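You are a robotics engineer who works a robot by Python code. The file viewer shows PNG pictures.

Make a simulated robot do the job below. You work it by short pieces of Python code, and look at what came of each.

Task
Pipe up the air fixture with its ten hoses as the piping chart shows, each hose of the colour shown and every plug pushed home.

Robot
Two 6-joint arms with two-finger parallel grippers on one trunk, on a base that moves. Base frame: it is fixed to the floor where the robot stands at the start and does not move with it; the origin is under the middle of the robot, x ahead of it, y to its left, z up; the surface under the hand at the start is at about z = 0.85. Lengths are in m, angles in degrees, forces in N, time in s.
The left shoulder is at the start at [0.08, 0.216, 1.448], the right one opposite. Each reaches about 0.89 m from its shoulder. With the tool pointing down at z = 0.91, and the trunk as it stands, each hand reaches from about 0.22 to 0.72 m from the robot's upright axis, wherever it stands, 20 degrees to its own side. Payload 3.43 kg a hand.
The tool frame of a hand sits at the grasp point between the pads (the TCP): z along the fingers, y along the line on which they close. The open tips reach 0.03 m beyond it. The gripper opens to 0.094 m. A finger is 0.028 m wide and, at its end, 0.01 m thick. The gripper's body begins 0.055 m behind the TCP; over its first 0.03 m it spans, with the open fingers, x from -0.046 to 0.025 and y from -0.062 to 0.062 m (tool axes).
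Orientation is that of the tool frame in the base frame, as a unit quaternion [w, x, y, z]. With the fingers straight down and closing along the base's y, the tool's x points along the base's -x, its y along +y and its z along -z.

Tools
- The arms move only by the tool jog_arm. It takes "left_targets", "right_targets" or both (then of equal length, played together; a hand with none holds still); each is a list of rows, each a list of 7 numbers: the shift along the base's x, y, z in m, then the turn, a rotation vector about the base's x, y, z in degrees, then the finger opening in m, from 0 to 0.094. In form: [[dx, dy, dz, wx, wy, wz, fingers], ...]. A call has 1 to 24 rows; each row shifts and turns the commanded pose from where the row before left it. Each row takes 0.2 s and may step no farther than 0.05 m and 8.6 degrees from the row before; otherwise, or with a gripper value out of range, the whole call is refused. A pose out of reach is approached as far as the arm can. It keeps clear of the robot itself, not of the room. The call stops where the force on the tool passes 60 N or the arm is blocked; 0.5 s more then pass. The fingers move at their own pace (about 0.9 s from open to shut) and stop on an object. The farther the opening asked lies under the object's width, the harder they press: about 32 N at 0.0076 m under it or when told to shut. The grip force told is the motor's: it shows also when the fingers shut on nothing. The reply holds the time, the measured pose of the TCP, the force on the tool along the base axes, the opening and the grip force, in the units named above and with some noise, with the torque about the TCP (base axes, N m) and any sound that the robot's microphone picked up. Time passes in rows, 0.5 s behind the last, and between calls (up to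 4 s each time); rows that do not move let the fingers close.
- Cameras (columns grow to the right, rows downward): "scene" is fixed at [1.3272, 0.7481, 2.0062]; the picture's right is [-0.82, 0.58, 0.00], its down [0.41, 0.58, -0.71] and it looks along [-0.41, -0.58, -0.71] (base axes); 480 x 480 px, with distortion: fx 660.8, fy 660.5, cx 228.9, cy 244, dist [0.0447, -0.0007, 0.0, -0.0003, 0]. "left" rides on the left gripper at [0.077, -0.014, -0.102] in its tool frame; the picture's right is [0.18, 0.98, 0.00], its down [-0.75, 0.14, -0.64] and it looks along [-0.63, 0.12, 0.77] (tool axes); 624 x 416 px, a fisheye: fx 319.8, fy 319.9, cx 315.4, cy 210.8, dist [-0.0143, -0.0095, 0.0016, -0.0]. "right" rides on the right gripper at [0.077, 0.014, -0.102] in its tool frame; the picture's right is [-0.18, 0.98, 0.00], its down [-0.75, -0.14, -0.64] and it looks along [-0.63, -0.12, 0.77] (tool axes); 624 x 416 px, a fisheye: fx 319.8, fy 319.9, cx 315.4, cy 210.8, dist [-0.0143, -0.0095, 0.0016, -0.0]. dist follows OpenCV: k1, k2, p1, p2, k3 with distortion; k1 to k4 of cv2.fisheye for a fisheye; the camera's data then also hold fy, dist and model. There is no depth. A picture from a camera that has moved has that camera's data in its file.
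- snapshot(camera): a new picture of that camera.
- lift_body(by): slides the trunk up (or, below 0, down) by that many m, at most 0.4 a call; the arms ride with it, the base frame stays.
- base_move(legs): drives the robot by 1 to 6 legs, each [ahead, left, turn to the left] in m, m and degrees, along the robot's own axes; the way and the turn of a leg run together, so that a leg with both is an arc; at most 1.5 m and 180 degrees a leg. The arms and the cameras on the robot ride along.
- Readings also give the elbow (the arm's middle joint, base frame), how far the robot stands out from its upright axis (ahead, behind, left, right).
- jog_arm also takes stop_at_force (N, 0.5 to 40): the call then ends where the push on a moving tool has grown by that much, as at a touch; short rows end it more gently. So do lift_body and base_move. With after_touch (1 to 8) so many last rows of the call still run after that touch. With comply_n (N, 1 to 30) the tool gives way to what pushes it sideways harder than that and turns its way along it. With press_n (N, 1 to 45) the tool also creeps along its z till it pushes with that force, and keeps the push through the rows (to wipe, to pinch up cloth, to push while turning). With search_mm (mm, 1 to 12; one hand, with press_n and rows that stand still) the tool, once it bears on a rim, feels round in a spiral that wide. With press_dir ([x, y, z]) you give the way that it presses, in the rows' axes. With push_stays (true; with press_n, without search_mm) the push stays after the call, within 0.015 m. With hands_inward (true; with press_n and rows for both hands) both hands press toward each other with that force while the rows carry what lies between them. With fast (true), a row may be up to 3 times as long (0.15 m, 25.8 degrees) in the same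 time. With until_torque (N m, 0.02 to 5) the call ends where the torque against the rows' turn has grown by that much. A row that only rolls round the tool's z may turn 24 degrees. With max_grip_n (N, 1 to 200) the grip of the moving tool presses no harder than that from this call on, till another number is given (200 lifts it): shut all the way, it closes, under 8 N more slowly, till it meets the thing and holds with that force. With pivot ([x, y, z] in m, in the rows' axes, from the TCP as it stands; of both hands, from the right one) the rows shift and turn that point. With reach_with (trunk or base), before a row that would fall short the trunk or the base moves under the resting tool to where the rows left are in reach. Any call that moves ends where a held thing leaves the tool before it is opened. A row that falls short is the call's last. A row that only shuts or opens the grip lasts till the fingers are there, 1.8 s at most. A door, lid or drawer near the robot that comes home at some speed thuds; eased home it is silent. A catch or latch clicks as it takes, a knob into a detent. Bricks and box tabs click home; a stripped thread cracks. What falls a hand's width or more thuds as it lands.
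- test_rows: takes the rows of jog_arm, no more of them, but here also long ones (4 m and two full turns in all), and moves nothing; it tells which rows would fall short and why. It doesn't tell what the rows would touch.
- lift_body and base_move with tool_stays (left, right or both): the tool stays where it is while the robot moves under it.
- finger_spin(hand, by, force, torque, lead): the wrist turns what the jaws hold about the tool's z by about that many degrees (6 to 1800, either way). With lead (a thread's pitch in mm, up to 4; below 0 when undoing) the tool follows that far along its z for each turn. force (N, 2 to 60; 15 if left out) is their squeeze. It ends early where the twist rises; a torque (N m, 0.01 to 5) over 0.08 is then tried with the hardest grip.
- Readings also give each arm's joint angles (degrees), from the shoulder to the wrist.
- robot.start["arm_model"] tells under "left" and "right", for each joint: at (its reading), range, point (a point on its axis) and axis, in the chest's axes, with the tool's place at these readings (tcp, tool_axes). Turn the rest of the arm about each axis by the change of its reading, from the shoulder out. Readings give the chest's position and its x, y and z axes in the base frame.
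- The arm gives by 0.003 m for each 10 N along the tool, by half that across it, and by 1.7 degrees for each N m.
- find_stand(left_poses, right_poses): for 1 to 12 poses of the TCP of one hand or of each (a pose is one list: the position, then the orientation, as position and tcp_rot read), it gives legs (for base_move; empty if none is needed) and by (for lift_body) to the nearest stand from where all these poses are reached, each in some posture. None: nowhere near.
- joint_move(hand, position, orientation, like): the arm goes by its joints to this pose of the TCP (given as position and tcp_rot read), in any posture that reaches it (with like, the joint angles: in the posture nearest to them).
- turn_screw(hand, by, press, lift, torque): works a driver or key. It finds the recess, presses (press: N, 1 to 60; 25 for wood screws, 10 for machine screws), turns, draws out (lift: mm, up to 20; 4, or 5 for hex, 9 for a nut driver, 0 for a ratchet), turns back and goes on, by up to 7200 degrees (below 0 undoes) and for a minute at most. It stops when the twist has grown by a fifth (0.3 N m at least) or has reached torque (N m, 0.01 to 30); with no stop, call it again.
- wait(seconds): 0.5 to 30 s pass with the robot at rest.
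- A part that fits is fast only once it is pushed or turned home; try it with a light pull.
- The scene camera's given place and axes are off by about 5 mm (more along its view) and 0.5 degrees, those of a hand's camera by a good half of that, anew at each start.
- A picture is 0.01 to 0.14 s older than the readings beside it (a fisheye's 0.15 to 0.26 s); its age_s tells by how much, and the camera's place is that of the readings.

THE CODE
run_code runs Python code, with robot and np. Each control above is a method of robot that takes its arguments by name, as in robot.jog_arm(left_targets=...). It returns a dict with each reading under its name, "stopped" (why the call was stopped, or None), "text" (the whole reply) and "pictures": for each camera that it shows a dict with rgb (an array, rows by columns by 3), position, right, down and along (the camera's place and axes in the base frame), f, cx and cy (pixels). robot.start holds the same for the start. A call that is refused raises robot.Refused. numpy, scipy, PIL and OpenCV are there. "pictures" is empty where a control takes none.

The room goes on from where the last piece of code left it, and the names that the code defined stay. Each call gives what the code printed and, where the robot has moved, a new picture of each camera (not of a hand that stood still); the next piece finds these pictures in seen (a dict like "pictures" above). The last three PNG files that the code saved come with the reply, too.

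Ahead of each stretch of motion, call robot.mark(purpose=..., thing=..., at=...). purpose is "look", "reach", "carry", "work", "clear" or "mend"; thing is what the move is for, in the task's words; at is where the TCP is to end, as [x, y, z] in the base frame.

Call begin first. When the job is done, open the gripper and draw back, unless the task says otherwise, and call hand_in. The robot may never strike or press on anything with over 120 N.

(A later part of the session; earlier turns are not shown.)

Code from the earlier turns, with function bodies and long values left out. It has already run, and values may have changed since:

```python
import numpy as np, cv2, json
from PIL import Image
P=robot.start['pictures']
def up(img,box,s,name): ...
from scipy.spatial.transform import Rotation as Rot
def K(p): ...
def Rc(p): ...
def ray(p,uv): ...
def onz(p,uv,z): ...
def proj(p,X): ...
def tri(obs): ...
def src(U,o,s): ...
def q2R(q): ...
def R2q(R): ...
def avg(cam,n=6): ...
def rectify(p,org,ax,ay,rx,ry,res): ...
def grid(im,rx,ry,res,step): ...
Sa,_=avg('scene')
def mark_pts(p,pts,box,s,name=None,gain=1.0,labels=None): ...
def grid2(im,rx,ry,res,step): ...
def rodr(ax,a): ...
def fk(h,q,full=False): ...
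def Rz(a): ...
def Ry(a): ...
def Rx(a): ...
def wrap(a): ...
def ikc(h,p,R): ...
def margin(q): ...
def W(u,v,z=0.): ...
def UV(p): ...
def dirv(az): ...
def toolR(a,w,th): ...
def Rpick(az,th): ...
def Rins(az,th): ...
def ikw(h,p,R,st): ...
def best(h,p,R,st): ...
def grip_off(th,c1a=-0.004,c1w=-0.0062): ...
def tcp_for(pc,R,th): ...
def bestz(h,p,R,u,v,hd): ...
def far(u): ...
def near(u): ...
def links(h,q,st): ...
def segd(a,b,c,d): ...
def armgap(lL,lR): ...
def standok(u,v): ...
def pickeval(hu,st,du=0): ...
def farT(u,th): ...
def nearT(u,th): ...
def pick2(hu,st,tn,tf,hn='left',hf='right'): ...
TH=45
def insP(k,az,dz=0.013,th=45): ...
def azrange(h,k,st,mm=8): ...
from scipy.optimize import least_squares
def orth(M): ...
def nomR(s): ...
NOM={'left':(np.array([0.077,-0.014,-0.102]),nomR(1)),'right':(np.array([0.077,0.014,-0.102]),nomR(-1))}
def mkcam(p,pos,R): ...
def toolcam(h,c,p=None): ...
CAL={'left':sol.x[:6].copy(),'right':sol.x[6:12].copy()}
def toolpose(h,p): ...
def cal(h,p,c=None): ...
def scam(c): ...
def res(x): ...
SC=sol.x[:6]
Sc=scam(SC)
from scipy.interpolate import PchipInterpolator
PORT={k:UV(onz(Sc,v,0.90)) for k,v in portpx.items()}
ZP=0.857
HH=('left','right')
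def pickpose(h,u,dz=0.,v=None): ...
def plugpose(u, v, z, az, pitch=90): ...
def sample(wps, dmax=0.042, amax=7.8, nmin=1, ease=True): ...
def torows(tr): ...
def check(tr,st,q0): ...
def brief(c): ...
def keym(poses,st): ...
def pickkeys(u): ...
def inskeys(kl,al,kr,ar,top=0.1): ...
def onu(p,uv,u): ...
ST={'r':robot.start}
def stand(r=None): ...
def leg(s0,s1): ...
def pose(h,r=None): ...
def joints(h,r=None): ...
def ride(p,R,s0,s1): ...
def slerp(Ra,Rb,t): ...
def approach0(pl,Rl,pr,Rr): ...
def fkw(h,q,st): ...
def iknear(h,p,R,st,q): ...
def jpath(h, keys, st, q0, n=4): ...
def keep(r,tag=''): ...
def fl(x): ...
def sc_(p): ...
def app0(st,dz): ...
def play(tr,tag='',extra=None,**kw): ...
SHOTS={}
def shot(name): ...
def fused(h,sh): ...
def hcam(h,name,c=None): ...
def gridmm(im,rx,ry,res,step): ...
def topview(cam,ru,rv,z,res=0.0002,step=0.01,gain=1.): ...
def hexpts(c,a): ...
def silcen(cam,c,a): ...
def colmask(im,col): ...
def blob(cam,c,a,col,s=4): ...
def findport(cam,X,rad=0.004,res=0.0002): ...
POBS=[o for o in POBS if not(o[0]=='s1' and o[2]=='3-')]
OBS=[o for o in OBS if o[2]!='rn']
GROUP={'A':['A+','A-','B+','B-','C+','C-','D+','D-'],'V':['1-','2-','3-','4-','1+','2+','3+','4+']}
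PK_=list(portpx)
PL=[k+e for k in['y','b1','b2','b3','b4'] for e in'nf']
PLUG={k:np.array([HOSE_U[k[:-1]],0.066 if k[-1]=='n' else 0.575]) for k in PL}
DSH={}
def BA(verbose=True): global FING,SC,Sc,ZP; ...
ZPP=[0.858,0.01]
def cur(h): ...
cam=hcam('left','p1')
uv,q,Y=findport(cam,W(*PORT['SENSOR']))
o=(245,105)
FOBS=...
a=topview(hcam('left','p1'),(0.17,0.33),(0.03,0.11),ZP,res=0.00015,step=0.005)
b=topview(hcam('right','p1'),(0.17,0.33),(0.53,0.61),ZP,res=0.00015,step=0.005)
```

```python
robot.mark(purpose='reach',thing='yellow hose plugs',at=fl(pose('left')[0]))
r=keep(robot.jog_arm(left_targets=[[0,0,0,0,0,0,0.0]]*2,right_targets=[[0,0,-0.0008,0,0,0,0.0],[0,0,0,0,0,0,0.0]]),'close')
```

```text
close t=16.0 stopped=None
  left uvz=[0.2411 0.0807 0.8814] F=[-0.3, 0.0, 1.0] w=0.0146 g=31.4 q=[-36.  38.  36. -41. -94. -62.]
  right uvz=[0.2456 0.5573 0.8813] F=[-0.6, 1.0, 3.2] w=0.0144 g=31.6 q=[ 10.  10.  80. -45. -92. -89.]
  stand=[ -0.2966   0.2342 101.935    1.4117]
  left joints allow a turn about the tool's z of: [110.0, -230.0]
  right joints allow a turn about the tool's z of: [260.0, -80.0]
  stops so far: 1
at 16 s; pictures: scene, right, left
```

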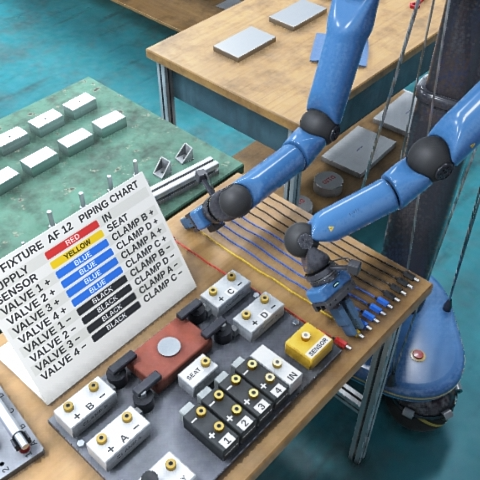

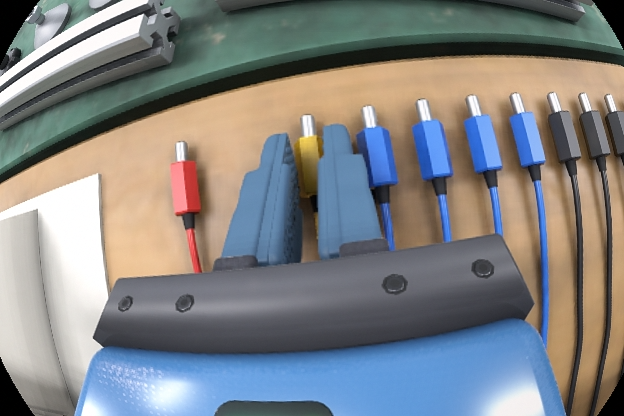

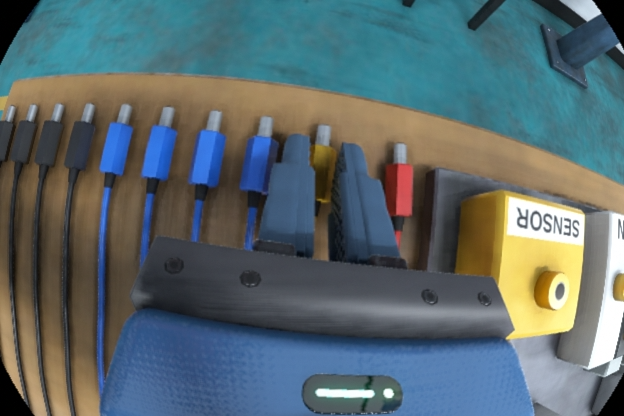

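```python
def Q0(): return {h:joints(h) for h in HH}
def wps_from(specs,w=0.0):
    return {h:[cur(h)+(w,)]+[plugpose(*s)+(w,) for s in specs[h]] for h in specs}
specs={'left':[(0.242,0.072,0.89,0,8),(0.26,0.095,0.97,5,50),(0.31,0.11,1.03,15,90)],
       'right':[(0.246,0.56,0.89,180,8),(0.26,0.47,0.97,170,50),(0.37,0.32,1.03,135,90)]}
tr=sample(wps_from(specs));c=check(tr,stand(),Q0());print(len(tr['left'][0]),brief(c))
assert c['m']>3 and c['gap']>0.14
robot.mark(purpose='carry',thing='yellow hose',at=fl(tr['left'][0][-1]))
r=play(tr,'lift')
```

```text
16 {'m': np.float64(-4.26), 'mm': {'left': np.float64(4.0), 'right': np.float64(-4.0)}, 'jump': np.float64(13.86), 'gap': np.float64(0.19), 'elb': np.float64(1.06), 'sing': np.float64(84.93), 'qe': {'left': array([ -5.,  31.,  78.,  45., -98., -71.]), 'right': array([ 13.,  15., 104.,  31., -85., -40.])}}
Traceback (most recent call last):
  File "code31", line 8, in <module>
    assert c['m']>3 and c['gap']>0.14
           ^^^^^^^^^^^^^^^^^^^^^^^^^^
AssertionError
at 16 s; pictures: none, as the robot has not moved
```

```python
GO=grip_off(TH)
def jpath2(keys,st,q0,n=None):
    # keys {hand:[(p,R,w)]}; shared timing by the larger joint travel; smooth through the keys
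    Qs={}
    for h in keys:
        q=q0[h];qs=[]
        for p,R,w in keys[h]:
            s=ikw(h,p,R,st)
            if not s: return None
            q=min(s,key=lambda x:np.abs(x-q).sum());qs.append(np.r_[q,w])
        Qs[h]=np.array(qs)
    c=np.max([np.abs(np.diff(Qs[h][:,:6],axis=0)).max(1) for h in Qs],axis=0)+1e-3;s=np.r_[0,np.cumsum(c)]
    ts=np.unique(np.r_[np.concatenate([np.linspace(s[i],s[i+1],max(2,int(c[i]/12)+2)) for i in range(len(c))])]);out={}
    for h in keys:
        f=PchipInterpolator(s,Qs[h]) if len(s)>2 else (lambda t,h=h: Qs[h][0]+(Qs[h][1]-Qs[h][0])*t/s[-1])
        out[h]=[fkw(h,f(t)[:6],st)+(float(f(t)[6]),) for t in ts];out[h][0]=keys[h][0];out[h][-1]=keys[h][-1]
    return out
def show(tr,step=2):
    n=len(next(iter(tr.values()))[0])
    for i in sorted(set(list(range(0,n,step))+[n-1])):
        pc={h:tr[h][0][i]+tr[h][1][i].apply(GO) for h in tr}
        print(i,*[np.round(UV(pc[h]),3) for h in tr],'span %.3f'%np.linalg.norm(pc['left']-pc['right']) if len(tr)==2 else '')
specs={'left':[(0.242,0.072,0.89,0,5),(0.31,0.11,1.03,15,90)],'right':[(0.246,0.56,0.89,180,5),(0.37,0.32,1.03,135,90)]}
tr=sample(jpath2(wps_from(specs),stand(),Q0()));c=check(tr,stand(),Q0());print(len(tr['left'][0]),brief(c));show(tr)
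assert c['m']>3 and c['gap']>0.14
robot.mark(purpose='carry',thing='yellow hose',at=fl(tr['left'][0][-1]))
r=play(tr,'lift')
```

```text
16 {'m': np.float64(13.61), 'mm': {'left': np.float64(14.0), 'right': np.float64(17.0)}, 'jump': np.float64(11.47), 'gap': np.float64(0.19), 'elb': np.float64(1.06), 'sing': np.float64(84.93), 'qe': {'left': array([ -5.,  31.,  78.,  45., -98., -71.]), 'right': array([ 13.,  15., 104.,  31., -85., -40.])}}
0 [0.241 0.065 0.856] [0.246 0.573 0.856] span 0.507
2 [0.25  0.078 0.899] [0.254 0.55  0.896] span 0.473
4 [0.269 0.091 0.914] [0.281 0.514 0.91 ] span 0.424
6 [0.281 0.101 0.927] [0.305 0.474 0.924] span 0.373
8 [0.29  0.11  0.943] [0.326 0.433 0.943] span 0.325
10 [0.298 0.115 0.965] [0.344 0.393 0.966] span 0.281
12 [0.304 0.116 0.992] [0.358 0.357 0.993] span 0.247
14 [0.309 0.112 1.023] [0.368 0.326 1.023] span 0.222
15 [0.31 0.11 1.03] [0.37 0.32 1.03] span 0.218
lift t=19.4 stopped=None
  left uvz=[0.3043 0.0862 1.0446] F=[0.5, -0.6, 0.3] w=0.0146 g=32.4 q=[ -5.  31.  78.  45. -98. -71.]
  right uvz=[0.352  0.3392 1.0438] F=[-0.6, -0.2, -0.2] w=0.0144 g=32.2 q=[ 14.  14. 104.  32. -85. -40.]
  stand=[ -0.296    0.2343 101.935    1.4116]
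  left joints allow a turn about the tool's z of: [100.0, -240.0]
  right joints allow a turn about the tool's z of: [210.0, -130.0]
  stops so far: 1
at 20 s; pictures: scene, right, left
```

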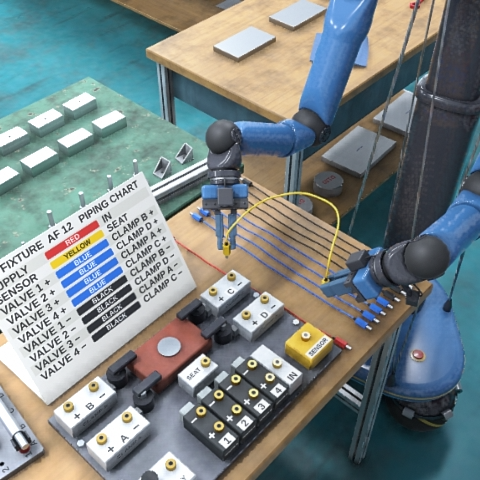

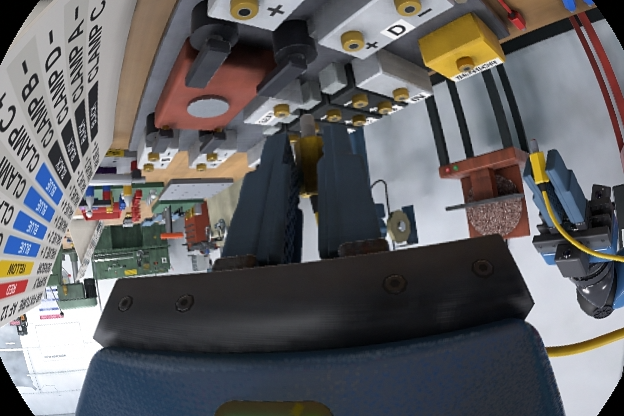

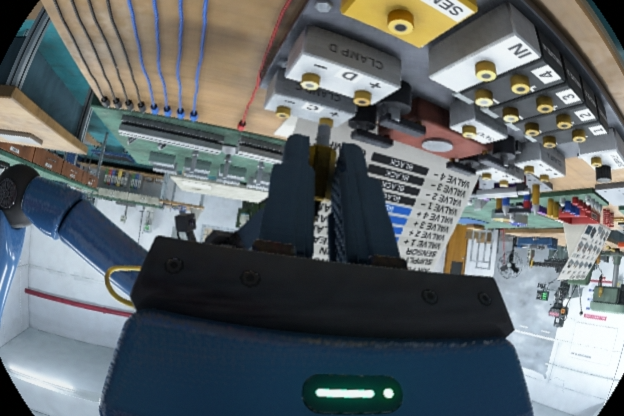

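```python
shot('c1')
def addports(nm,h,keys,qmin=0.85,rad=0.003,show=True):
    cam=hcam(h,nm);ok=[]
    for k in keys:
        X=W(*PORT[k]);uv0=proj(cam,X)
        if not(8<uv0[0]<616 and 6<uv0[1]<410): continue
        uv,q,Y=findport(cam,X,rad);d=(UV(Y)-PORT[k])[:2]*1000
        if show: print(nm,h,k,'q %.2f'%q,np.round(d,1),np.round(uv-uv0,1),end=' | ')
        if q>qmin: POBS.append((nm,h,k,uv));ok.append(k)
    print();return ok
def plugpts(h,nm,off=None):
    pt,Rt=fused(h,SHOTS[nm]);a=np.array([1,0,1])/2**.5;g=GO if off is None else off
    return [pt+Rt@(g+a*s) for s in(0.0255,0.0135,-0.0135,-0.0215)]
cl,cr=hcam('left','c1'),hcam('right','c1')
mark_pts(cl,[W(*PORT[k]) for k in PK_]+plugpts('left','c1'),(280,0,624,200),4,'a.png',gain=1.4)
mark_pts(cr,[W(*PORT[k]) for k in PK_]+plugpts('left','c1')+plugpts('right','c1'),(220,0,600,230),4,'b.png',gain=1.4)
mark_pts(sc_(seen['scene']),plugpts('left','c1')+plugpts('right','c1'),(200,180,360,310),8,'c.png')
```

```text
at 20 s; pictures: a.png, b.png, c.png
```

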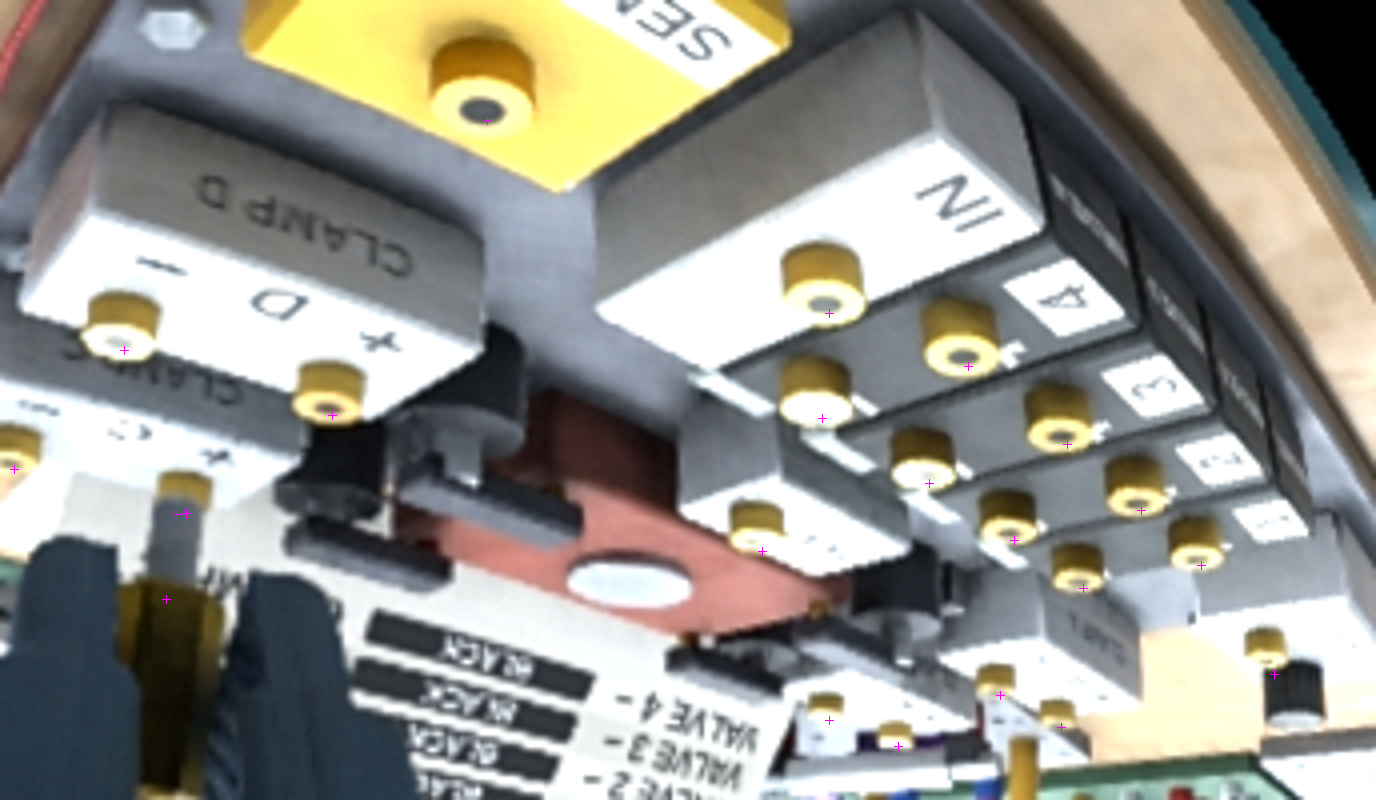

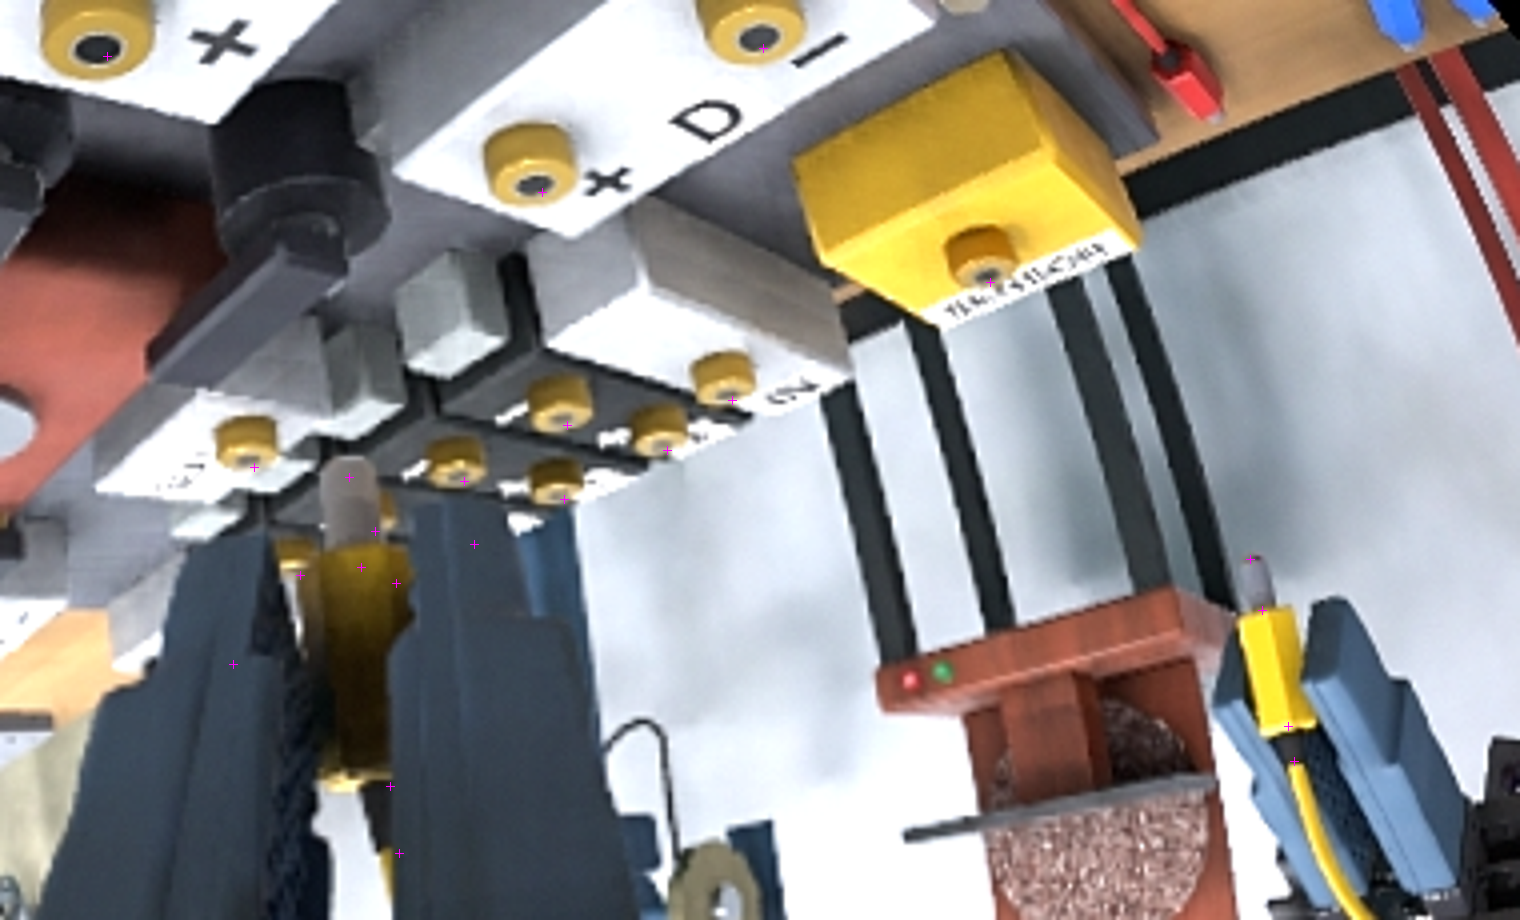

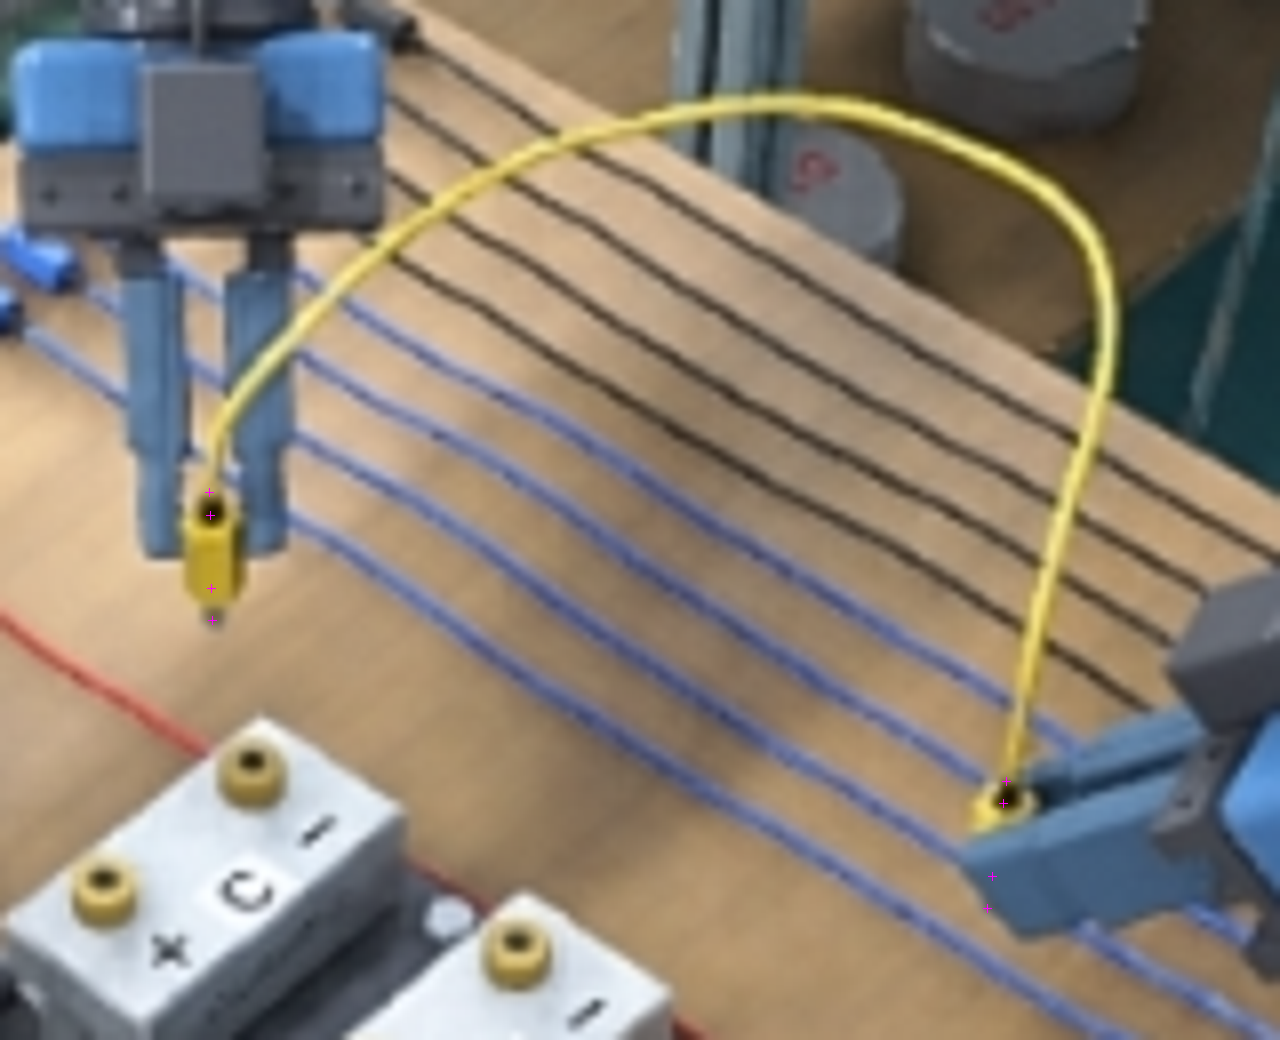

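```python
for h in HH:
    p=robot.snapshot(camera=h)['pictures'][h];q=SHOTS['c1']['pics'][h]
    a=cv2.cvtColor(p['rgb'],cv2.COLOR_RGB2GRAY)[0:120,150:550].astype(np.float32);b=cv2.cvtColor(q['rgb'],cv2.COLOR_RGB2GRAY)[0:120,150:550].astype(np.float32)
    print(h,p['position']-q['position'],p['along']-q['along'],p['age_s'],q['age_s'],cv2.phaseCorrelate(a,b),np.abs(a-b).mean())
    print('  vs reading',toolpose(h,q)[0]-pose(h)[0],fkw(h,joints(h),stand())[0]-pose(h)[0],np.degrees(Rot.from_matrix(fkw(h,joints(h),stand())[1]@toolpose(h,q)[1].T).as_rotvec()))
for k in PK_: PORT[k][2]-=0.0015
addports('c1','left',['SENSOR','IN','4+','3+','2+','1+','2-','1-','D+','SEAT'],rad=0.004)
addports('c1','right',['C+','D+','D-','SENSOR','SEAT','IN','4-','3-','4+'],rad=0.004)
```

```text
left [ 0.     -0.0001  0.    ] [-0.0001  0.     -0.0003] 0.229 0.231 ((-0.10126622118536943, -0.2774789812829823), 1.023215142250061) 2.8161666
  vs reading [-0.0012 -0.0007 -0.0009] [-0.0019 -0.0003  0.0022] [-0.0954 -0.0997  0.0371]
right [ 0.     -0.0001  0.    ] [-0.0001  0.     -0.0003] 0.249 0.251 ((-0.12109325840970087, -0.4361896118820283), 1.0362879770596822) 4.6335206
  vs reading [0.0003 0.0004 0.0004] [-0.0011  0.0004  0.0009] [ 0.0479 -0.0332 -0.0299]
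c1 left SENSOR q 0.97 [-1.1 -0.1] [-1.2 -0.7] | c1 left IN q 0.97 [-1.5 -0.1] [-1.  -0.8] | c1 left 4+ q 0.96 [-1.7  0.1] [-1.1 -0.7] | c1 left 3+ q 0.95 [-1.9  0.5] [-1.2 -0.6] | c1 left 2+ q 0.91 [-1.7  0.7] [-1.1 -0.4] | c1 left 1+ q 0.86 [-1.5  0.9] [-1.  -0.3] | c1 left 2- q 0.86 [-1.9  0.5] [-1.1 -0.4] | c1 left 1- q 0.78 [-1.9  0.7] [-1.  -0.4] | c1 left D+ q 0.92 [-1.3 -0.1] [-1.  -0.4] | c1 left SEAT q 0.67 [-3.9 -1.3] [-1.2 -1.2] | 
c1 right C+ q 0.96 [0.3 1.5] [-2.2 -0.2] | c1 right D+ q 0.96 [0.3 1.5] [-1.5 -0.3] | c1 right D- q 0.97 [-0.5  1.3] [-0.5 -1. ] | c1 right SENSOR q 0.92 [0.1 0.7] [-0.4 -0.2] | c1 right SEAT q 0.91 [-0.5  2.5] [-1.6 -0.4] | c1 right IN q 0.90 [-0.1  1.3] [-0.6 -0.3] | c1 right 4- q 0.84 [-0.1  2.1] [-1.2 -0.3] | c1 right 3- q 0.74 [-0.3  2.5] [-1.3 -0.3] | c1 right 4+ q 0.76 [0.1 1.9] [-1.  -0.2] |
at 20 s; pictures: none, as the robot has not moved
```

```python
def BA(verbose=True,sD=0.0008):
    global SC,Sc,ZP,FING
    shots=sorted({(o[0],o[1]) for o in OBS+POBS if o[1]!='scene'})
    base={s:fused(s[1],SHOTS[s[0]]) for s in shots}
    x0=np.r_[CAL['left'],CAL['right'],SC,ZP,FING,np.ravel([PORT[k] for k in PK_]),np.ravel([PLUG[k] for k in PL]),np.ravel([DSH.get(s,np.zeros(6)) for s in shots])]
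    i1=22;i2=i1+3*len(PK_);i3=i2+2*len(PL)
    by={}
    for o in POBS: by.setdefault((o[0],o[1]),[[],[]])[0].append(o)
    for o in OBS: by.setdefault((o[0],o[1]),[[],[]])[1].append(o)
    def f(x,rep=False):
        C={'left':x[:6],'right':x[6:12]};Pt=dict(zip(PK_,x[i1:i2].reshape(-1,3)));Pl=dict(zip(PL,x[i2:i3].reshape(-1,2)));D=dict(zip(shots,x[i3:].reshape(-1,6)))
        out=[];CR={h:Rot.from_rotvec(C[h][3:]).as_matrix()@NOM[h][1] for h in HH}
        for s,(po,pl) in by.items():
            if s[1]=='scene': cam=scam(x[12:18]);sp,sl=0.12,0.4
            else:
                h=s[1];pt,Rt=base[s];pt=pt+D[s][:3];Rt=Rot.from_rotvec(D[s][3:]).as_matrix()@Rt;t,R=NOM[h]
                cam=mkcam(P[h],pt+Rt@(t+C[h][:3]),Rt@CR[h]);sp,sl=0.25,0.4
            X=[W(*Pt[o[2]]) for o in po]+[W(*Pl[o[2]],x[18]) for o in pl]
            e=np.atleast_2d(proj(cam,X))-np.array([o[3] for o in po+pl])
            if rep:
                print(s,'rms %.2f'%np.sqrt((e**2).mean()),[(o[2],np.round(a,1).tolist()) for o,a in zip(po+pl,e) if np.abs(a).max()>0.7],np.round(D[s]*1000,1) if s in D else '')
            e=(e/np.array([sp]*len(po)+[sl]*len(pl))[:,None]).ravel()
            out+=list(np.sign(e)*np.sqrt(8*(np.sqrt(1+e*e/4)-1)+1e-18))
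        for h in HH:
            fo=[o for o in FOBS if o[0]==h]
            e=proj(toolcam(h,C[h]),[[sx*x[19],sy*(w/2+x[21]),x[20]] for _,sx,sy,w,uv in fo])-np.array([o[4] for o in fo]);out+=list(e.ravel()/0.6)
            if rep: print(h,'fingers',np.round(e.ravel(),1))
            out+=list(NOM[h][1].T@C[h][:3]/[0.003,0.003,0.008])+list(C[h][3:]/0.005)
        out+=list(Rc(Sa).T@x[12:15]/[0.006,0.006,0.015])+list(x[15:18]/0.009)+[(x[19]-0.014)/0.0005,(x[20]-0.03)/0.0007,(x[21]-0.0003)/0.0007]
        for s in shots: out+=list(D[s][:3]/sD)+list(D[s][3:]/0.001)
        for g in GROUP.values():
            z=np.array([Pt[k][2] for k in g]);out+=list((z-z.mean())/0.0001)
        out+=[(Pt[k][2]-0.913)/0.01 for k in PK_]+[(x[18]-ZPP[0])/ZPP[1]]
        return np.array(out)
    sol=least_squares(f,x0,x_scale=1e-3,max_nfev=12);x=sol.x
    if verbose: f(x,True)
    CAL['left'],CAL['right'],SC=x[:6].copy(),x[6:12].copy(),x[12:18].copy();Sc=scam(SC);ZP=float(x[18]);FING=x[19:22].copy()
    PORT.update(zip(PK_,x[i1:i2].reshape(-1,3).copy()));PLUG.update(zip(PL,x[i2:i3].reshape(-1,2).copy()));DSH.update(zip(shots,x[i3:].reshape(-1,6).copy()))
    sd=np.sqrt(np.diag(np.linalg.inv(sol.jac.T@sol.jac)))
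    print('cal',x[:18]*1000,'\nsd',sd[:19]*1000,'ZP',ZP,'finger',x[19:22])
    print({k:np.round(PORT[k]*1000,1).tolist() for k in PK_})
    return x
GROUP={'all':[k for k in PK_ if k!='SUPPLY']} if False else GROUP
ZPP=[0.8575,0.001]
x=BA(sD=0.002)
def srcs():
    E={'cam':[],'read':[],'fk':[]}
    for (nm,h),d in DSH.items():
        sh=SHOTS[nm];t=fused(h,sh)[0]+d[:3];r=sh['r']
        e=dict(cam=toolpose(h,sh['pics'][h])[0]-t,read=pose(h,r)[0]-t,fk=fkw(h,joints(h,r),stand(r))[0]-t)
        print(nm,h,{k:np.round(v*1000,1).tolist() for k,v in e.items()})
        for k in e:E[k].append(e[k])
    print({k:np.std(v,axis=0)*1000 for k,v in E.items()})
srcs()
```

```text
('s0', 'scene') rms 0.07 [] 
('s1', 'left') rms 0.23 [] [-0.2  0.7  2.2 -0.1 -0.6  1.1]
('h1', 'left') rms 0.34 [('b2n', [0.3, -0.8])] [-0.1 -1.1 -1.8  1.1  1.3 -3.8]
('p1', 'left') rms 0.26 [] [ 0.9 -1.7 -0.3 -0.6 -0.3  2.2]
('c1', 'left') rms 0.08 [] [ 0.2  0.9  1.2 -0.3  0.4  0.4]
('c1', 'right') rms 0.11 [] [-0.5  0.7 -0.1  0.1 -0.1  0. ]
('s0', 'left') rms 0.05 [] [ 0.3  0.4  0.6  0.  -0.  -0. ]
('s0', 'right') rms 0.12 [] [ 0.2 -0.6 -0.8 -0.1  0.1 -0.1]
('s1', 'right') rms 0.03 [] [ 0.  -0.6 -0.4 -0.1 -0.   0. ]
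('h1', 'right') rms 0.13 [] [-0.1  0.7  1.  -0.   0.  -0. ]
('p1', 'right') rms 0.09 [] [-0.4  0.9 -0.3  0.  -0.  -0. ]
left fingers [ 0.2  0.2 -0.1  0.1 -0.  -0.3 -0.5  0.4 -0.6  0.1  0.5 -0.4  0.4 -0.4]
right fingers [-0.  -0.3 -0.1 -0.2  0.1  0.1  0.1 -0.5  0.2 -0.1  0.4  0.5 -0.6  0.5]
cal [ 4.0718 -4.0036 -4.3433 -0.8576  0.782  -3.0007 -3.9195  2.0021  3.3999  2.6237 -2.3108 -1.2174 -7.3104 -7.3976 -2.2215 -5.2594 -3.1147  8.6602] 
sd [0.4616 0.2632 0.7586 1.4824 2.1848 1.3572 0.4708 0.3588 0.7477 2.2542 2.5168 1.6377 4.2255 3.0314 4.4474 2.2758 2.5815 1.5287 0.758 ] ZP 0.8572490515643023 finger [0.0139 0.0294 0.0008]
{'B+': [790.9, 333.4, 912.2], 'B-': [730.8, 333.7, 912.2], 'A+': [790.1, 235.1, 912.2], 'A-': [730.0, 235.6, 912.2], 'C+': [399.3, 335.5, 912.2], 'C-': [339.4, 336.2, 912.2], 'D+': [398.4, 237.7, 912.1], 'D-': [338.7, 238.0, 912.2], 'SEAT': [543.3, 215.9, 912.8], 'SENSOR': [356.5, 110.3, 911.9], 'IN': [447.3, 109.6, 912.1], '4-': [484.8, 143.0, 912.4], '4+': [484.2, 97.2, 912.3], '3-': [532.7, 142.6, 912.4], '3+': [532.3, 96.7, 912.4], '2-': [580.7, 142.5, 912.4], '2+': [580.1, 96.5, 912.4], '1-': [628.6, 142.0, 912.4], '1+': [628.2, 96.0, 912.4], 'SUPPLY': [738.3, 107.1, 913.0]}
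h1 left {'cam': [-0.2, 2.2, 2.0], 'read': [0.3, 0.0, 1.7], 'fk': [-0.6, 1.5, 1.7]}
h1 right {'cam': [0.0, -1.0, -1.0], 'read': [0.1, -0.5, -1.1], 'fk': [-0.4, 0.5, -1.1]}
s0 left {'cam': [-0.9, -0.4, -0.6], 'read': [0.3, -0.4, -0.7], 'fk': [-2.0, 0.0, -0.2]}
s0 right {'cam': [-0.3, 0.3, 1.0], 'read': [-0.1, 0.8, 0.7], 'fk': [-1.5, 0.4, 0.2]}
s1 left {'cam': [1.0, -1.7, -2.6], 'read': [-0.7, 0.3, -1.8], 'fk': [-1.0, 0.1, -1.3]}
s1 right {'cam': [-0.1, 0.3, 0.5], 'read': [0.1, 0.9, 0.4], 'fk': [-1.2, 0.9, 1.2]}
p1 left {'cam': [-1.5, 2.9, 0.1], 'read': [-0.4, 0.6, 0.5], 'fk': [-2.1, -0.0, 1.3]}
p1 right {'cam': [-0.3, -0.7, 0.4], 'read': [1.0, -1.2, 0.3], 'fk': [-1.8, -0.6, -0.6]}
c1 left {'cam': [-0.8, -1.2, -1.6], 'read': [0.4, -0.5, -0.7], 'fk': [-1.4, -0.8, 1.4]}
c1 right {'cam': [0.6, -0.5, 0.3], 'read': [0.3, -0.9, -0.1], 'fk': [-0.8, -0.5, 0.8]}
{'cam': array([0.6777, 1.4051, 1.2641]), 'read': array([0.4541, 0.6749, 0.9598]), 'fk': array([0.5636, 0.6697, 1.0378])}
at 20 s; pictures: none, as the robot has not moved
```

```python
AT=np.array([1,0,1])/2**.5;WT=np.array([1,0,-1])/2**.5;YT=np.array([0,1.,0])
GO=AT*0.0153-WT*0.0243
def grip_off(th=45,**k): return GO
def cur(h):
    p,R=pose(h); pic=ST['r'].get('pictures',{}).get(h)
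    if pic is not None:
        pt,Rt=toolpose(h,pic); return p+(pt-p)*0.25,Rt
    return p,R
def fused(h,sh):
    pt,Rt=toolpose(h,sh['pics'][h]);p0,_=pose(h,sh['r']); return p0+(pt-p0)*0.25,Rt
DSH.clear()
def over(k,az,gap): return (PORT[k][0],PORT[k][1],PORT[k][2]+0.0255+gap,az,90)
specs={'left':[(0.345,0.11,1.0,15,90),over('SENSOR',15,0.012)],'right':[(0.50,0.235,1.01,115,90),over('SEAT',110,0.012)]}
tr=sample(wps_from(specs),dmax=0.035);c=check(tr,stand(),Q0());print(len(tr['left'][0]),brief(c));show(tr)
assert c['m']>3 and c['gap']>0.14
robot.mark(purpose='carry',thing='yellow hose to SENSOR and SEAT',at=fl(tr['left'][0][-1]))
r=play(tr,'over')
```

```text
9 {'m': np.float64(17.98), 'mm': {'left': np.float64(18.0), 'right': np.float64(27.0)}, 'jump': np.float64(12.72), 'gap': np.float64(0.2), 'elb': np.float64(1.07), 'sing': np.float64(43.01), 'qe': {'left': array([ -6.,  40.,  47.,  45., -82., -85.]), 'right': array([ -4.,  40.,  47.,   5., -43.,  -7.])}}
0 [0.31  0.11  1.029] [0.369 0.322 1.029] span 0.220
2 [0.324 0.11  1.025] [0.419 0.284 1.026] span 0.199
4 [0.338 0.11  1.011] [0.474 0.249 1.018] span 0.194
6 [0.35  0.11  0.986] [0.518 0.226 0.995] span 0.204
8 [0.357 0.11  0.949] [0.543 0.216 0.95 ] span 0.215
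over t=22.7 stopped=None
  left uvz=[0.3481 0.0858 0.966 ] F=[0.4, 0.4, -1.0] w=0.0146 g=32.1 q=[ -6.  40.  49.  44. -83. -84.]
  right uvz=[0.521  0.2229 0.9663] F=[0.3, -0.3, 0.0] w=0.0144 g=31.6 q=[ -4.  40.  48.   4. -44.  -6.]
  stand=[ -0.2966   0.2344 101.935    1.4116]
  left joints allow a turn about the tool's z of: [80.0, -250.0]
  right joints allow a turn about the tool's z of: [180.0, -160.0]
  stops so far: 1
at 23 s; pictures: scene, right, left
```

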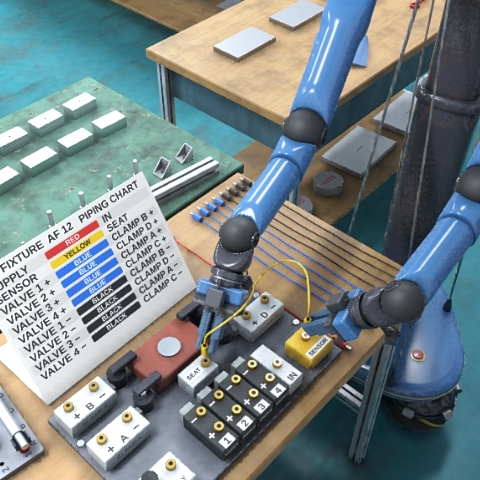

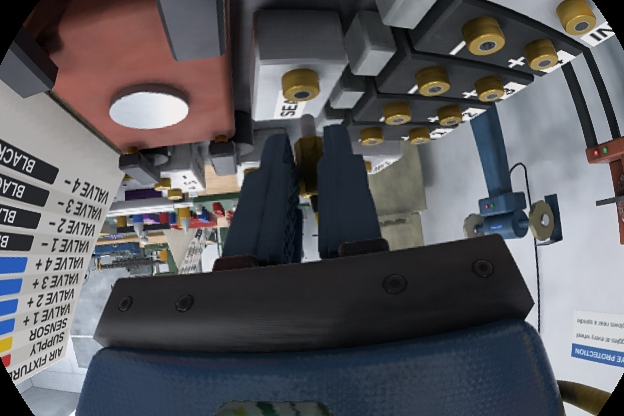

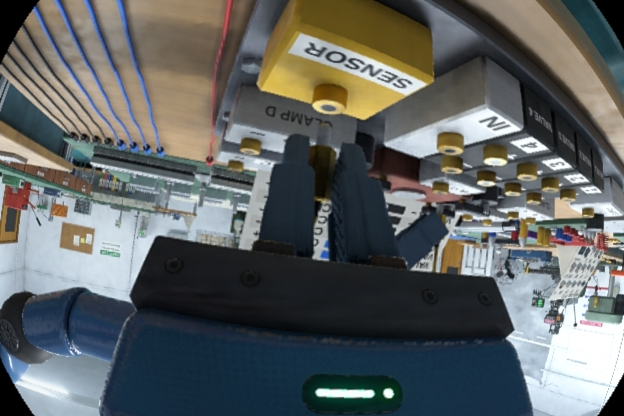

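```python
def fresh(name,cams=('left','right','scene')):
    SHOTS[name]=dict(r=ST['r'],pics={c:robot.snapshot(camera=c)['pictures'][c] for c in cams})
def camat(h,pic,pt,Rt):
    t,R=NOM[h];c=CAL[h]; return mkcam(pic,pt+Rt@(t+c[:3]),Rt@Rot.from_rotvec(c[3:6]).as_matrix()@R)
def sideview(h,name,w=-0.0243,ra=(0.0,0.07),gain=None,res=0.0001,pts=()):
    cam=toolcam(h,CAL[h],SHOTS[name]['pics'][h]);ry=(-0.02,0.02)
    im=rectify(cam,WT*w,YT,AT,ry,ra,res).astype(float)
    im=(255*np.clip(im/np.percentile(im,99),0,1)**0.65).astype(np.uint8)
    im=gridmm(im,ry,ra,res,0.005)
    for X in pts:
        o=cam['position'];d=X-o;Y=o+d*((w-o@WT)/(d@WT));cv2.drawMarker(im,(int((Y@YT-ry[0])/res),int((Y@AT-ra[0])/res)),(0,255,0),cv2.MARKER_CROSS,14,1)
    return im
fresh('i1')
ims=[]
for h,k in(('left','SENSOR'),('right','SEAT')):
    pt,Rt=fused(h,SHOTS['i1']);X=Rt.T@(W(*PORT[k])-pt);print(h,'port in tool a,y,w',X@AT,X@YT,X@WT,'tilt',np.degrees(Rt@AT))
    ims.append(sideview(h,'i1',pts=[X]))
Image.fromarray(np.hstack(ims)).save('a.png')
addports('i1','left',['SENSOR','IN','4+','3+','D-'])
addports('i1','right',['SEAT','IN','4+','3+','4-','3-','2-'])
S_=sc_(SHOTS['i1']['pics']['scene'])
mark_pts(S_,plugpts('left','i1')+plugpts('right','i1')+[W(*PORT[k]) for k in('SEAT','SENSOR')],(170,250,350,400),7,'b.png')
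```

```text
left port in tool a,y,w 0.05363654906283607 0.001471393789361864 -0.025716934439214568 tilt [ -0.2486   0.2076 -57.2949]
right port in tool a,y,w 0.05347761096179981 -0.001055949012326272 -0.023642454204795722 tilt [ -0.2624  -0.1337 -57.295 ]
i1 left SENSOR q 0.95 [-0.5  0.1] [-0.9 -0.2] | i1 left IN q 0.89 [-0.5  0.5] [-1.  -0.1] | i1 left 4+ q 0.74 [-1.3 -0.3] [-0.7 -0.5] | i1 left 3+ q 0.83 [0.1 0.5] [-0.4  0.1] | i1 left D- q 0.66 [-1.1 -0.1] [-1.2 -0.3] | 
i1 right SEAT q 0.95 [-1.7  0.1] [ 0.4 -1.5] | i1 right IN q 0.96 [0.3 0.3] [-0.7  0.1] | i1 right 4+ q 0.96 [-0.1  1.3] [-1.2 -0.5] | i1 right 3+ q 0.94 [-0.9  1.9] [-1.1 -0.9] | i1 right 4- q 0.96 [-0.3  0.9] [-1.  -0.7] | i1 right 3- q 0.95 [-0.9  1.3] [-1.  -0.9] | i1 right 2- q 0.91 [-1.7  1.5] [-0.8 -1. ] |
at 23 s; pictures: a.png, b.png
```

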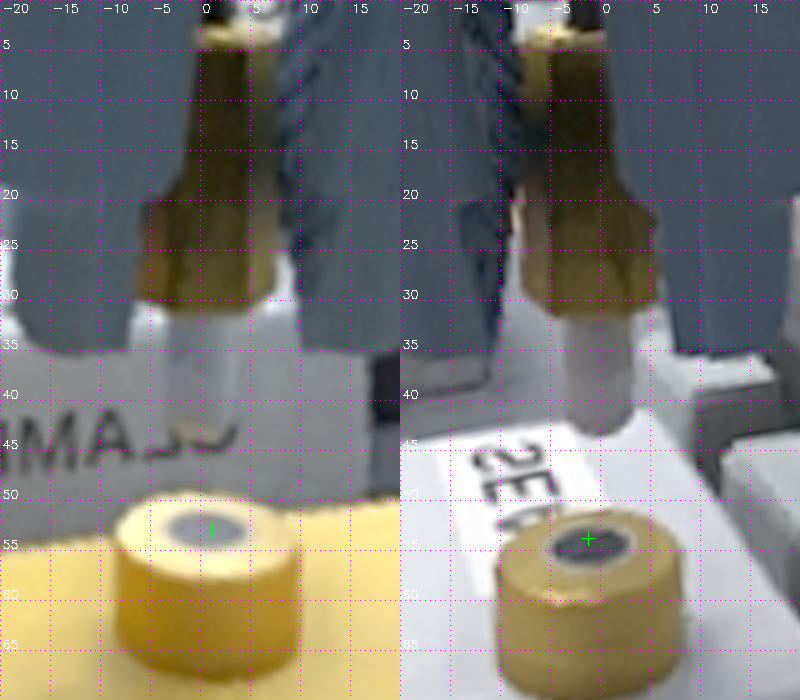

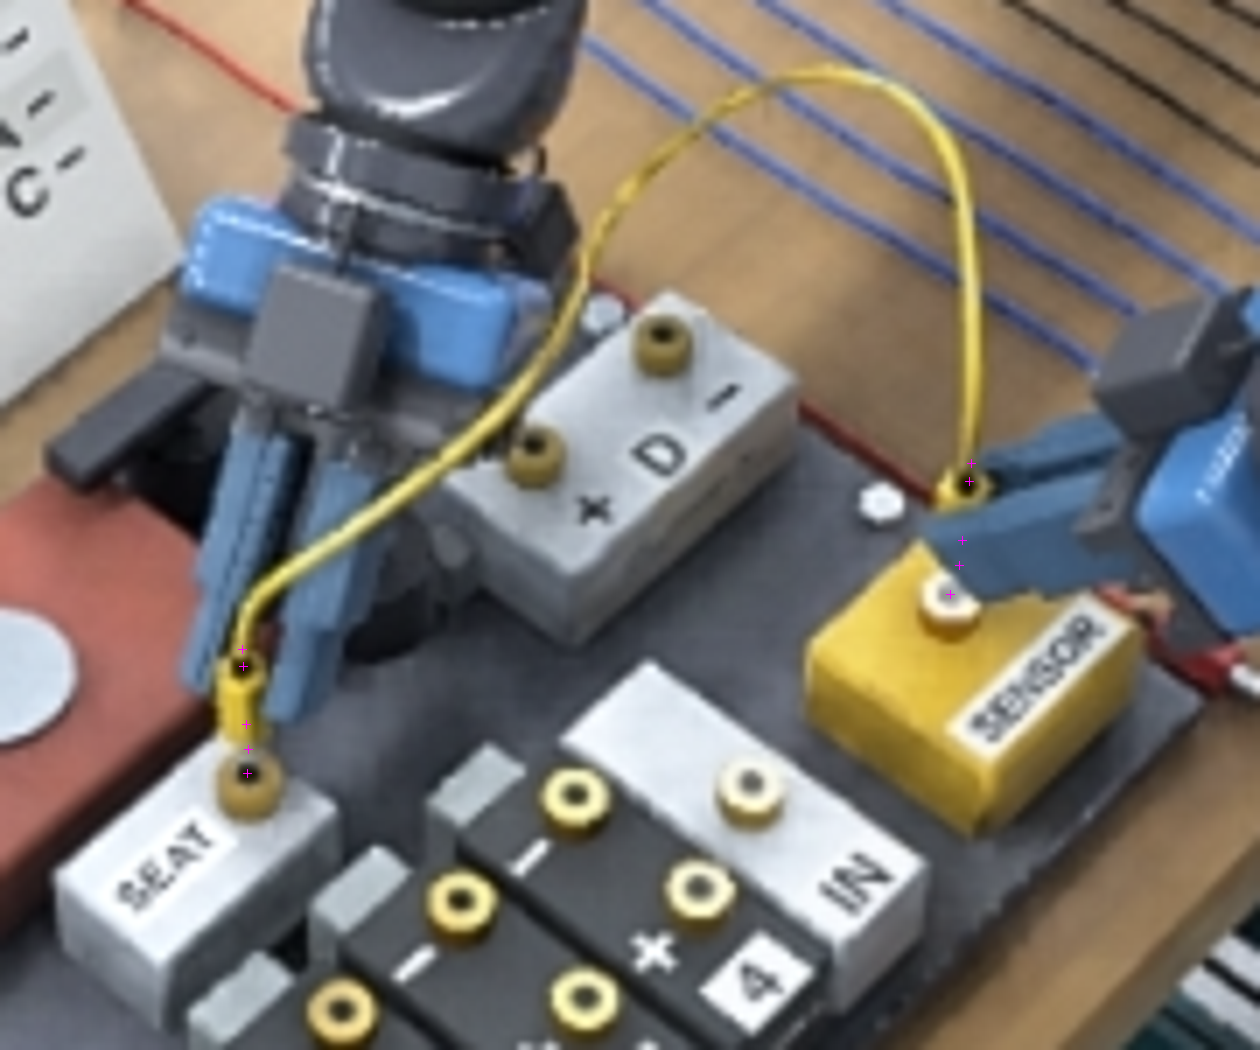

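```python
GROUP={'all':[k for k in PK_ if k not in('SUPPLY',)]}
x=BA(sD=0.0009)
def port_in_tool(h,nm,k):
    pt,Rt=fused(h,SHOTS[nm]);d=DSH[(nm,h)];pt=pt+d[:3];Rt=Rot.from_rotvec(d[3:]).as_matrix()@Rt
    X=Rt.T@(W(*PORT[k])-pt);return X,Rt
for h,k in(('left','SENSOR'),('right','SEAT')):
    X,Rt=port_in_tool(h,'i1',k);print(h,X@AT,X@YT,X@WT)
```

```text
('s0', 'scene') rms 0.08 [] 
('s1', 'left') rms 0.24 [] [ 0.3  0.1  1.2 -0.3 -0.8  1.2]
('h1', 'left') rms 0.37 [('SEAT', [-0.8, -0.3]), ('b2n', [0.2, -0.8])] [-0.4 -0.4 -1.5  1.1  1.8 -4.2]
('p1', 'left') rms 0.25 [] [ 0.4 -0.9 -0.2 -0.6 -0.4  2.2]
('c1', 'left') rms 0.09 [] [ 0.1  0.3  0.8 -0.5  0.4  0.8]
('c1', 'right') rms 0.12 [] [-0.2  0.5 -0.4  0.   0.5 -0.1]
('i1', 'left') rms 0.10 [] [ 0.3  0.4  0.  -0.   0.3  0.2]
('i1', 'right') rms 0.10 [] [-0.2 -0.5  0.3  0.1 -0.6  0.4]
('s0', 'left') rms 0.07 [] [ 0.1  0.4  0.2  0.1 -0.   0. ]
('s0', 'right') rms 0.15 [] [ 0.  -0.5 -0.6 -0.4  0.2 -0.1]
('s1', 'right') rms 0.07 [] [ 0.1 -0.3 -0.2 -0.2 -0.1  0. ]
('h1', 'right') rms 0.17 [] [-0.   0.2  0.4 -0.   0.1 -0. ]
('p1', 'right') rms 0.10 [] [-0.5  0.8 -0.3  0.  -0.  -0.1]
left fingers [ 0.2  0.1 -0.1  0.  -0.  -0.3 -0.4  0.4 -0.5  0.   0.4 -0.5  0.3 -0.5]
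right fingers [-0.1 -0.3 -0.2 -0.2  0.2  0.   0.2 -0.6  0.2 -0.1  0.4  0.5 -0.6  0.5]
cal [ 3.7634 -3.7854 -4.9928  0.3843  2.4233 -2.719  -3.914   1.8919  3.0284  1.9777 -3.1107 -1.2145 -3.5865 -8.6562 -1.4867 -3.937  -0.7347  8.083 ] 
sd [0.3704 0.2388 0.5171 1.2608 1.8047 1.125  0.346  0.2927 0.5319 1.7199 1.4872 1.1413 3.0613 1.9878 3.1681 1.7336 2.1559 1.1192 0.5941] ZP 0.8578123740595068 finger [0.0138 0.0288 0.0008]
{'B+': [791.6, 333.4, 912.2], 'B-': [731.5, 333.7, 912.2], 'A+': [790.8, 235.2, 912.2], 'A-': [730.7, 235.7, 912.2], 'C+': [399.3, 335.8, 912.2], 'C-': [339.5, 336.4, 912.2], 'D+': [398.5, 237.9, 912.1], 'D-': [338.7, 238.2, 912.2], 'SEAT': [543.5, 216.1, 912.3], 'SENSOR': [356.6, 110.4, 912.1], 'IN': [447.4, 109.7, 912.2], '4-': [485.0, 143.3, 912.2], '4+': [484.5, 97.4, 912.2], '3-': [533.1, 143.0, 912.1], '3+': [532.6, 97.0, 912.1], '2-': [581.0, 142.9, 912.1], '2+': [580.5, 96.7, 912.2], '1-': [629.1, 142.3, 912.2], '1+': [628.6, 96.3, 912.2], 'SUPPLY': [739.0, 107.2, 913.0]}
left 0.053477474702667005 0.0010358166495335027 -0.0260495070858154
right 0.05435717445417293 -0.0009327209605735998 -0.024231870360852704
at 23 s; pictures: none, as the robot has not moved
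```

```python
def shiftrows(h,da,dy,dw,n=2,w=0.0):
    R=cur(h)[1];d=R@(YT*dy+WT*dw);d[2]=0
    rows=[[d[0]*f,d[1]*f,-da*g,0,0,0,w] for f,g in([(1,0.6),(0,0.4)] if n==2 else [(1,1)])]
    return [list(map(float,x)) for x in rows]
r=keep(robot.jog_arm(left_targets=shiftrows('left',0.009,0.0008,-0.0018),right_targets=shiftrows('right',0.0095,-0.0008,0)),'mouth')
robot.mark(purpose='work',thing='yellow plug into SENSOR',at=fl(pose('left')[0]-[0,0,0.0145]))
r=keep(robot.jog_arm(left_targets=[[0,0,0,0,0,0,0.0]]*2,press_n=25,press_dir=[0,0,-1],search_mm=4),'push');print(r['text'])
```

```text
mouth t=23.8 stopped=None
  left uvz=[0.3515 0.0882 0.9562] F=[-0.1, -0.6, -0.1] w=0.0146 g=32.2 q=[ -6.  40.  46.  45. -81. -86.]
  right uvz=[0.5221 0.2233 0.9563] F=[0.0, -0.5, -0.5] w=0.0144 g=31.9 q=[ -4.  41.  46.   4. -42.  -6.]
  stand=[ -0.294    0.2332 101.935    1.4105]
  left joints allow a turn about the tool's z of: [80.0, -250.0]
  right joints allow a turn about the tool's z of: [180.0, -160.0]
  stops so far: 1
push t=28.6 stopped=stopped in row 2 (left hand): it sank and bears again, or is held from two sides; the commanded pose is now the measured one
  left uvz=[0.3493 0.0845 0.9355] F=[-8.4, -1.8, 5.9] w=0.0147 g=31.6 q=[  -4.   47.   25.   56.  -76. -101.]
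  right uvz=[0.5202 0.2238 0.9588] F=[0.6, -1.1, -0.4] w=0.0144 g=32.1 q=[ -4.  40.  46.   4. -42.  -6.]
  stand=[ -0.2966   0.2338 101.9275   1.4111]
  left_mean force: [-1.4, 0.53, 11.98]
  right_mean force: [0.01, -0.02, -0.17]
  left joints allow a turn about the tool's z of: [70.0, -280.0]
  the left tool went since the first touch: [-0.0009, 0.0031, -0.0129]
  heard: snap
  stops so far: 1
  stopped in row 2 (left hand): it sank and bears again, or is held from two sides; the commanded pose is now the measured one
time_s: 28.6
left_position: [0.7062, 0.1647, 0.9355]
left_tcp_rot: [0.382, 0.474, 0.755, -0.244]
left_contact_force: [-8.4, -1.8, 5.9]
left_mean force: [-1.4, 0.53, 11.98]
left_wrist_torque: [-0.12, 0.1, -0.08]
left_width: 0.0147
left_grasp_force: 31.6
left_joint angles: [-3.6, 46.9, 0.0, 25.1, 56.2, -75.5, -101.4]
left_elbow: [0.3643, 0.2126, 1.1862]
right_position: [0.902, 0.0633, 0.9588]
right_tcp_rot: [0.368, -0.252, 0.889, 0.103]
right_contact_force: [0.6, -1.1, -0.4]
right_mean force: [0.01, -0.02, -0.17]
right_wrist_torque: [0.0, -0.01, 0.02]
right_width: 0.0144
right_grasp_force: 32.1
right_joint angles: [-3.7, 40.5, 0.0, 45.8, 4.5, -41.7, -6.5]
right_elbow: [0.499, -0.1556, 1.1591]
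left joints allow a turn about the tool's z of: [70.0, -280.0]
the left tool went since the first touch: [-0.0009, 0.0031, -0.0129]
trunk travel left (down, up): [-0.743, 0.097]
robot x, y, heading: [0.105, -0.1135, 23.5]
stands out: [0.832, 0.377, 0.377, 0.368]
chest position: [0.1045, -0.1135, 1.4111]
chest axes: [[0.9155, 0.4024, 0.0014], [-0.4024, 0.9155, -0.0003], [-0.0014, -0.0003, 1.0]]
heard: snap
stops so far: 1
stopped in row 2 (left hand): it sank and bears again, or is held from two sides; the commanded pose is now the measured one
at 29 s; pictures: scene, right, left
```

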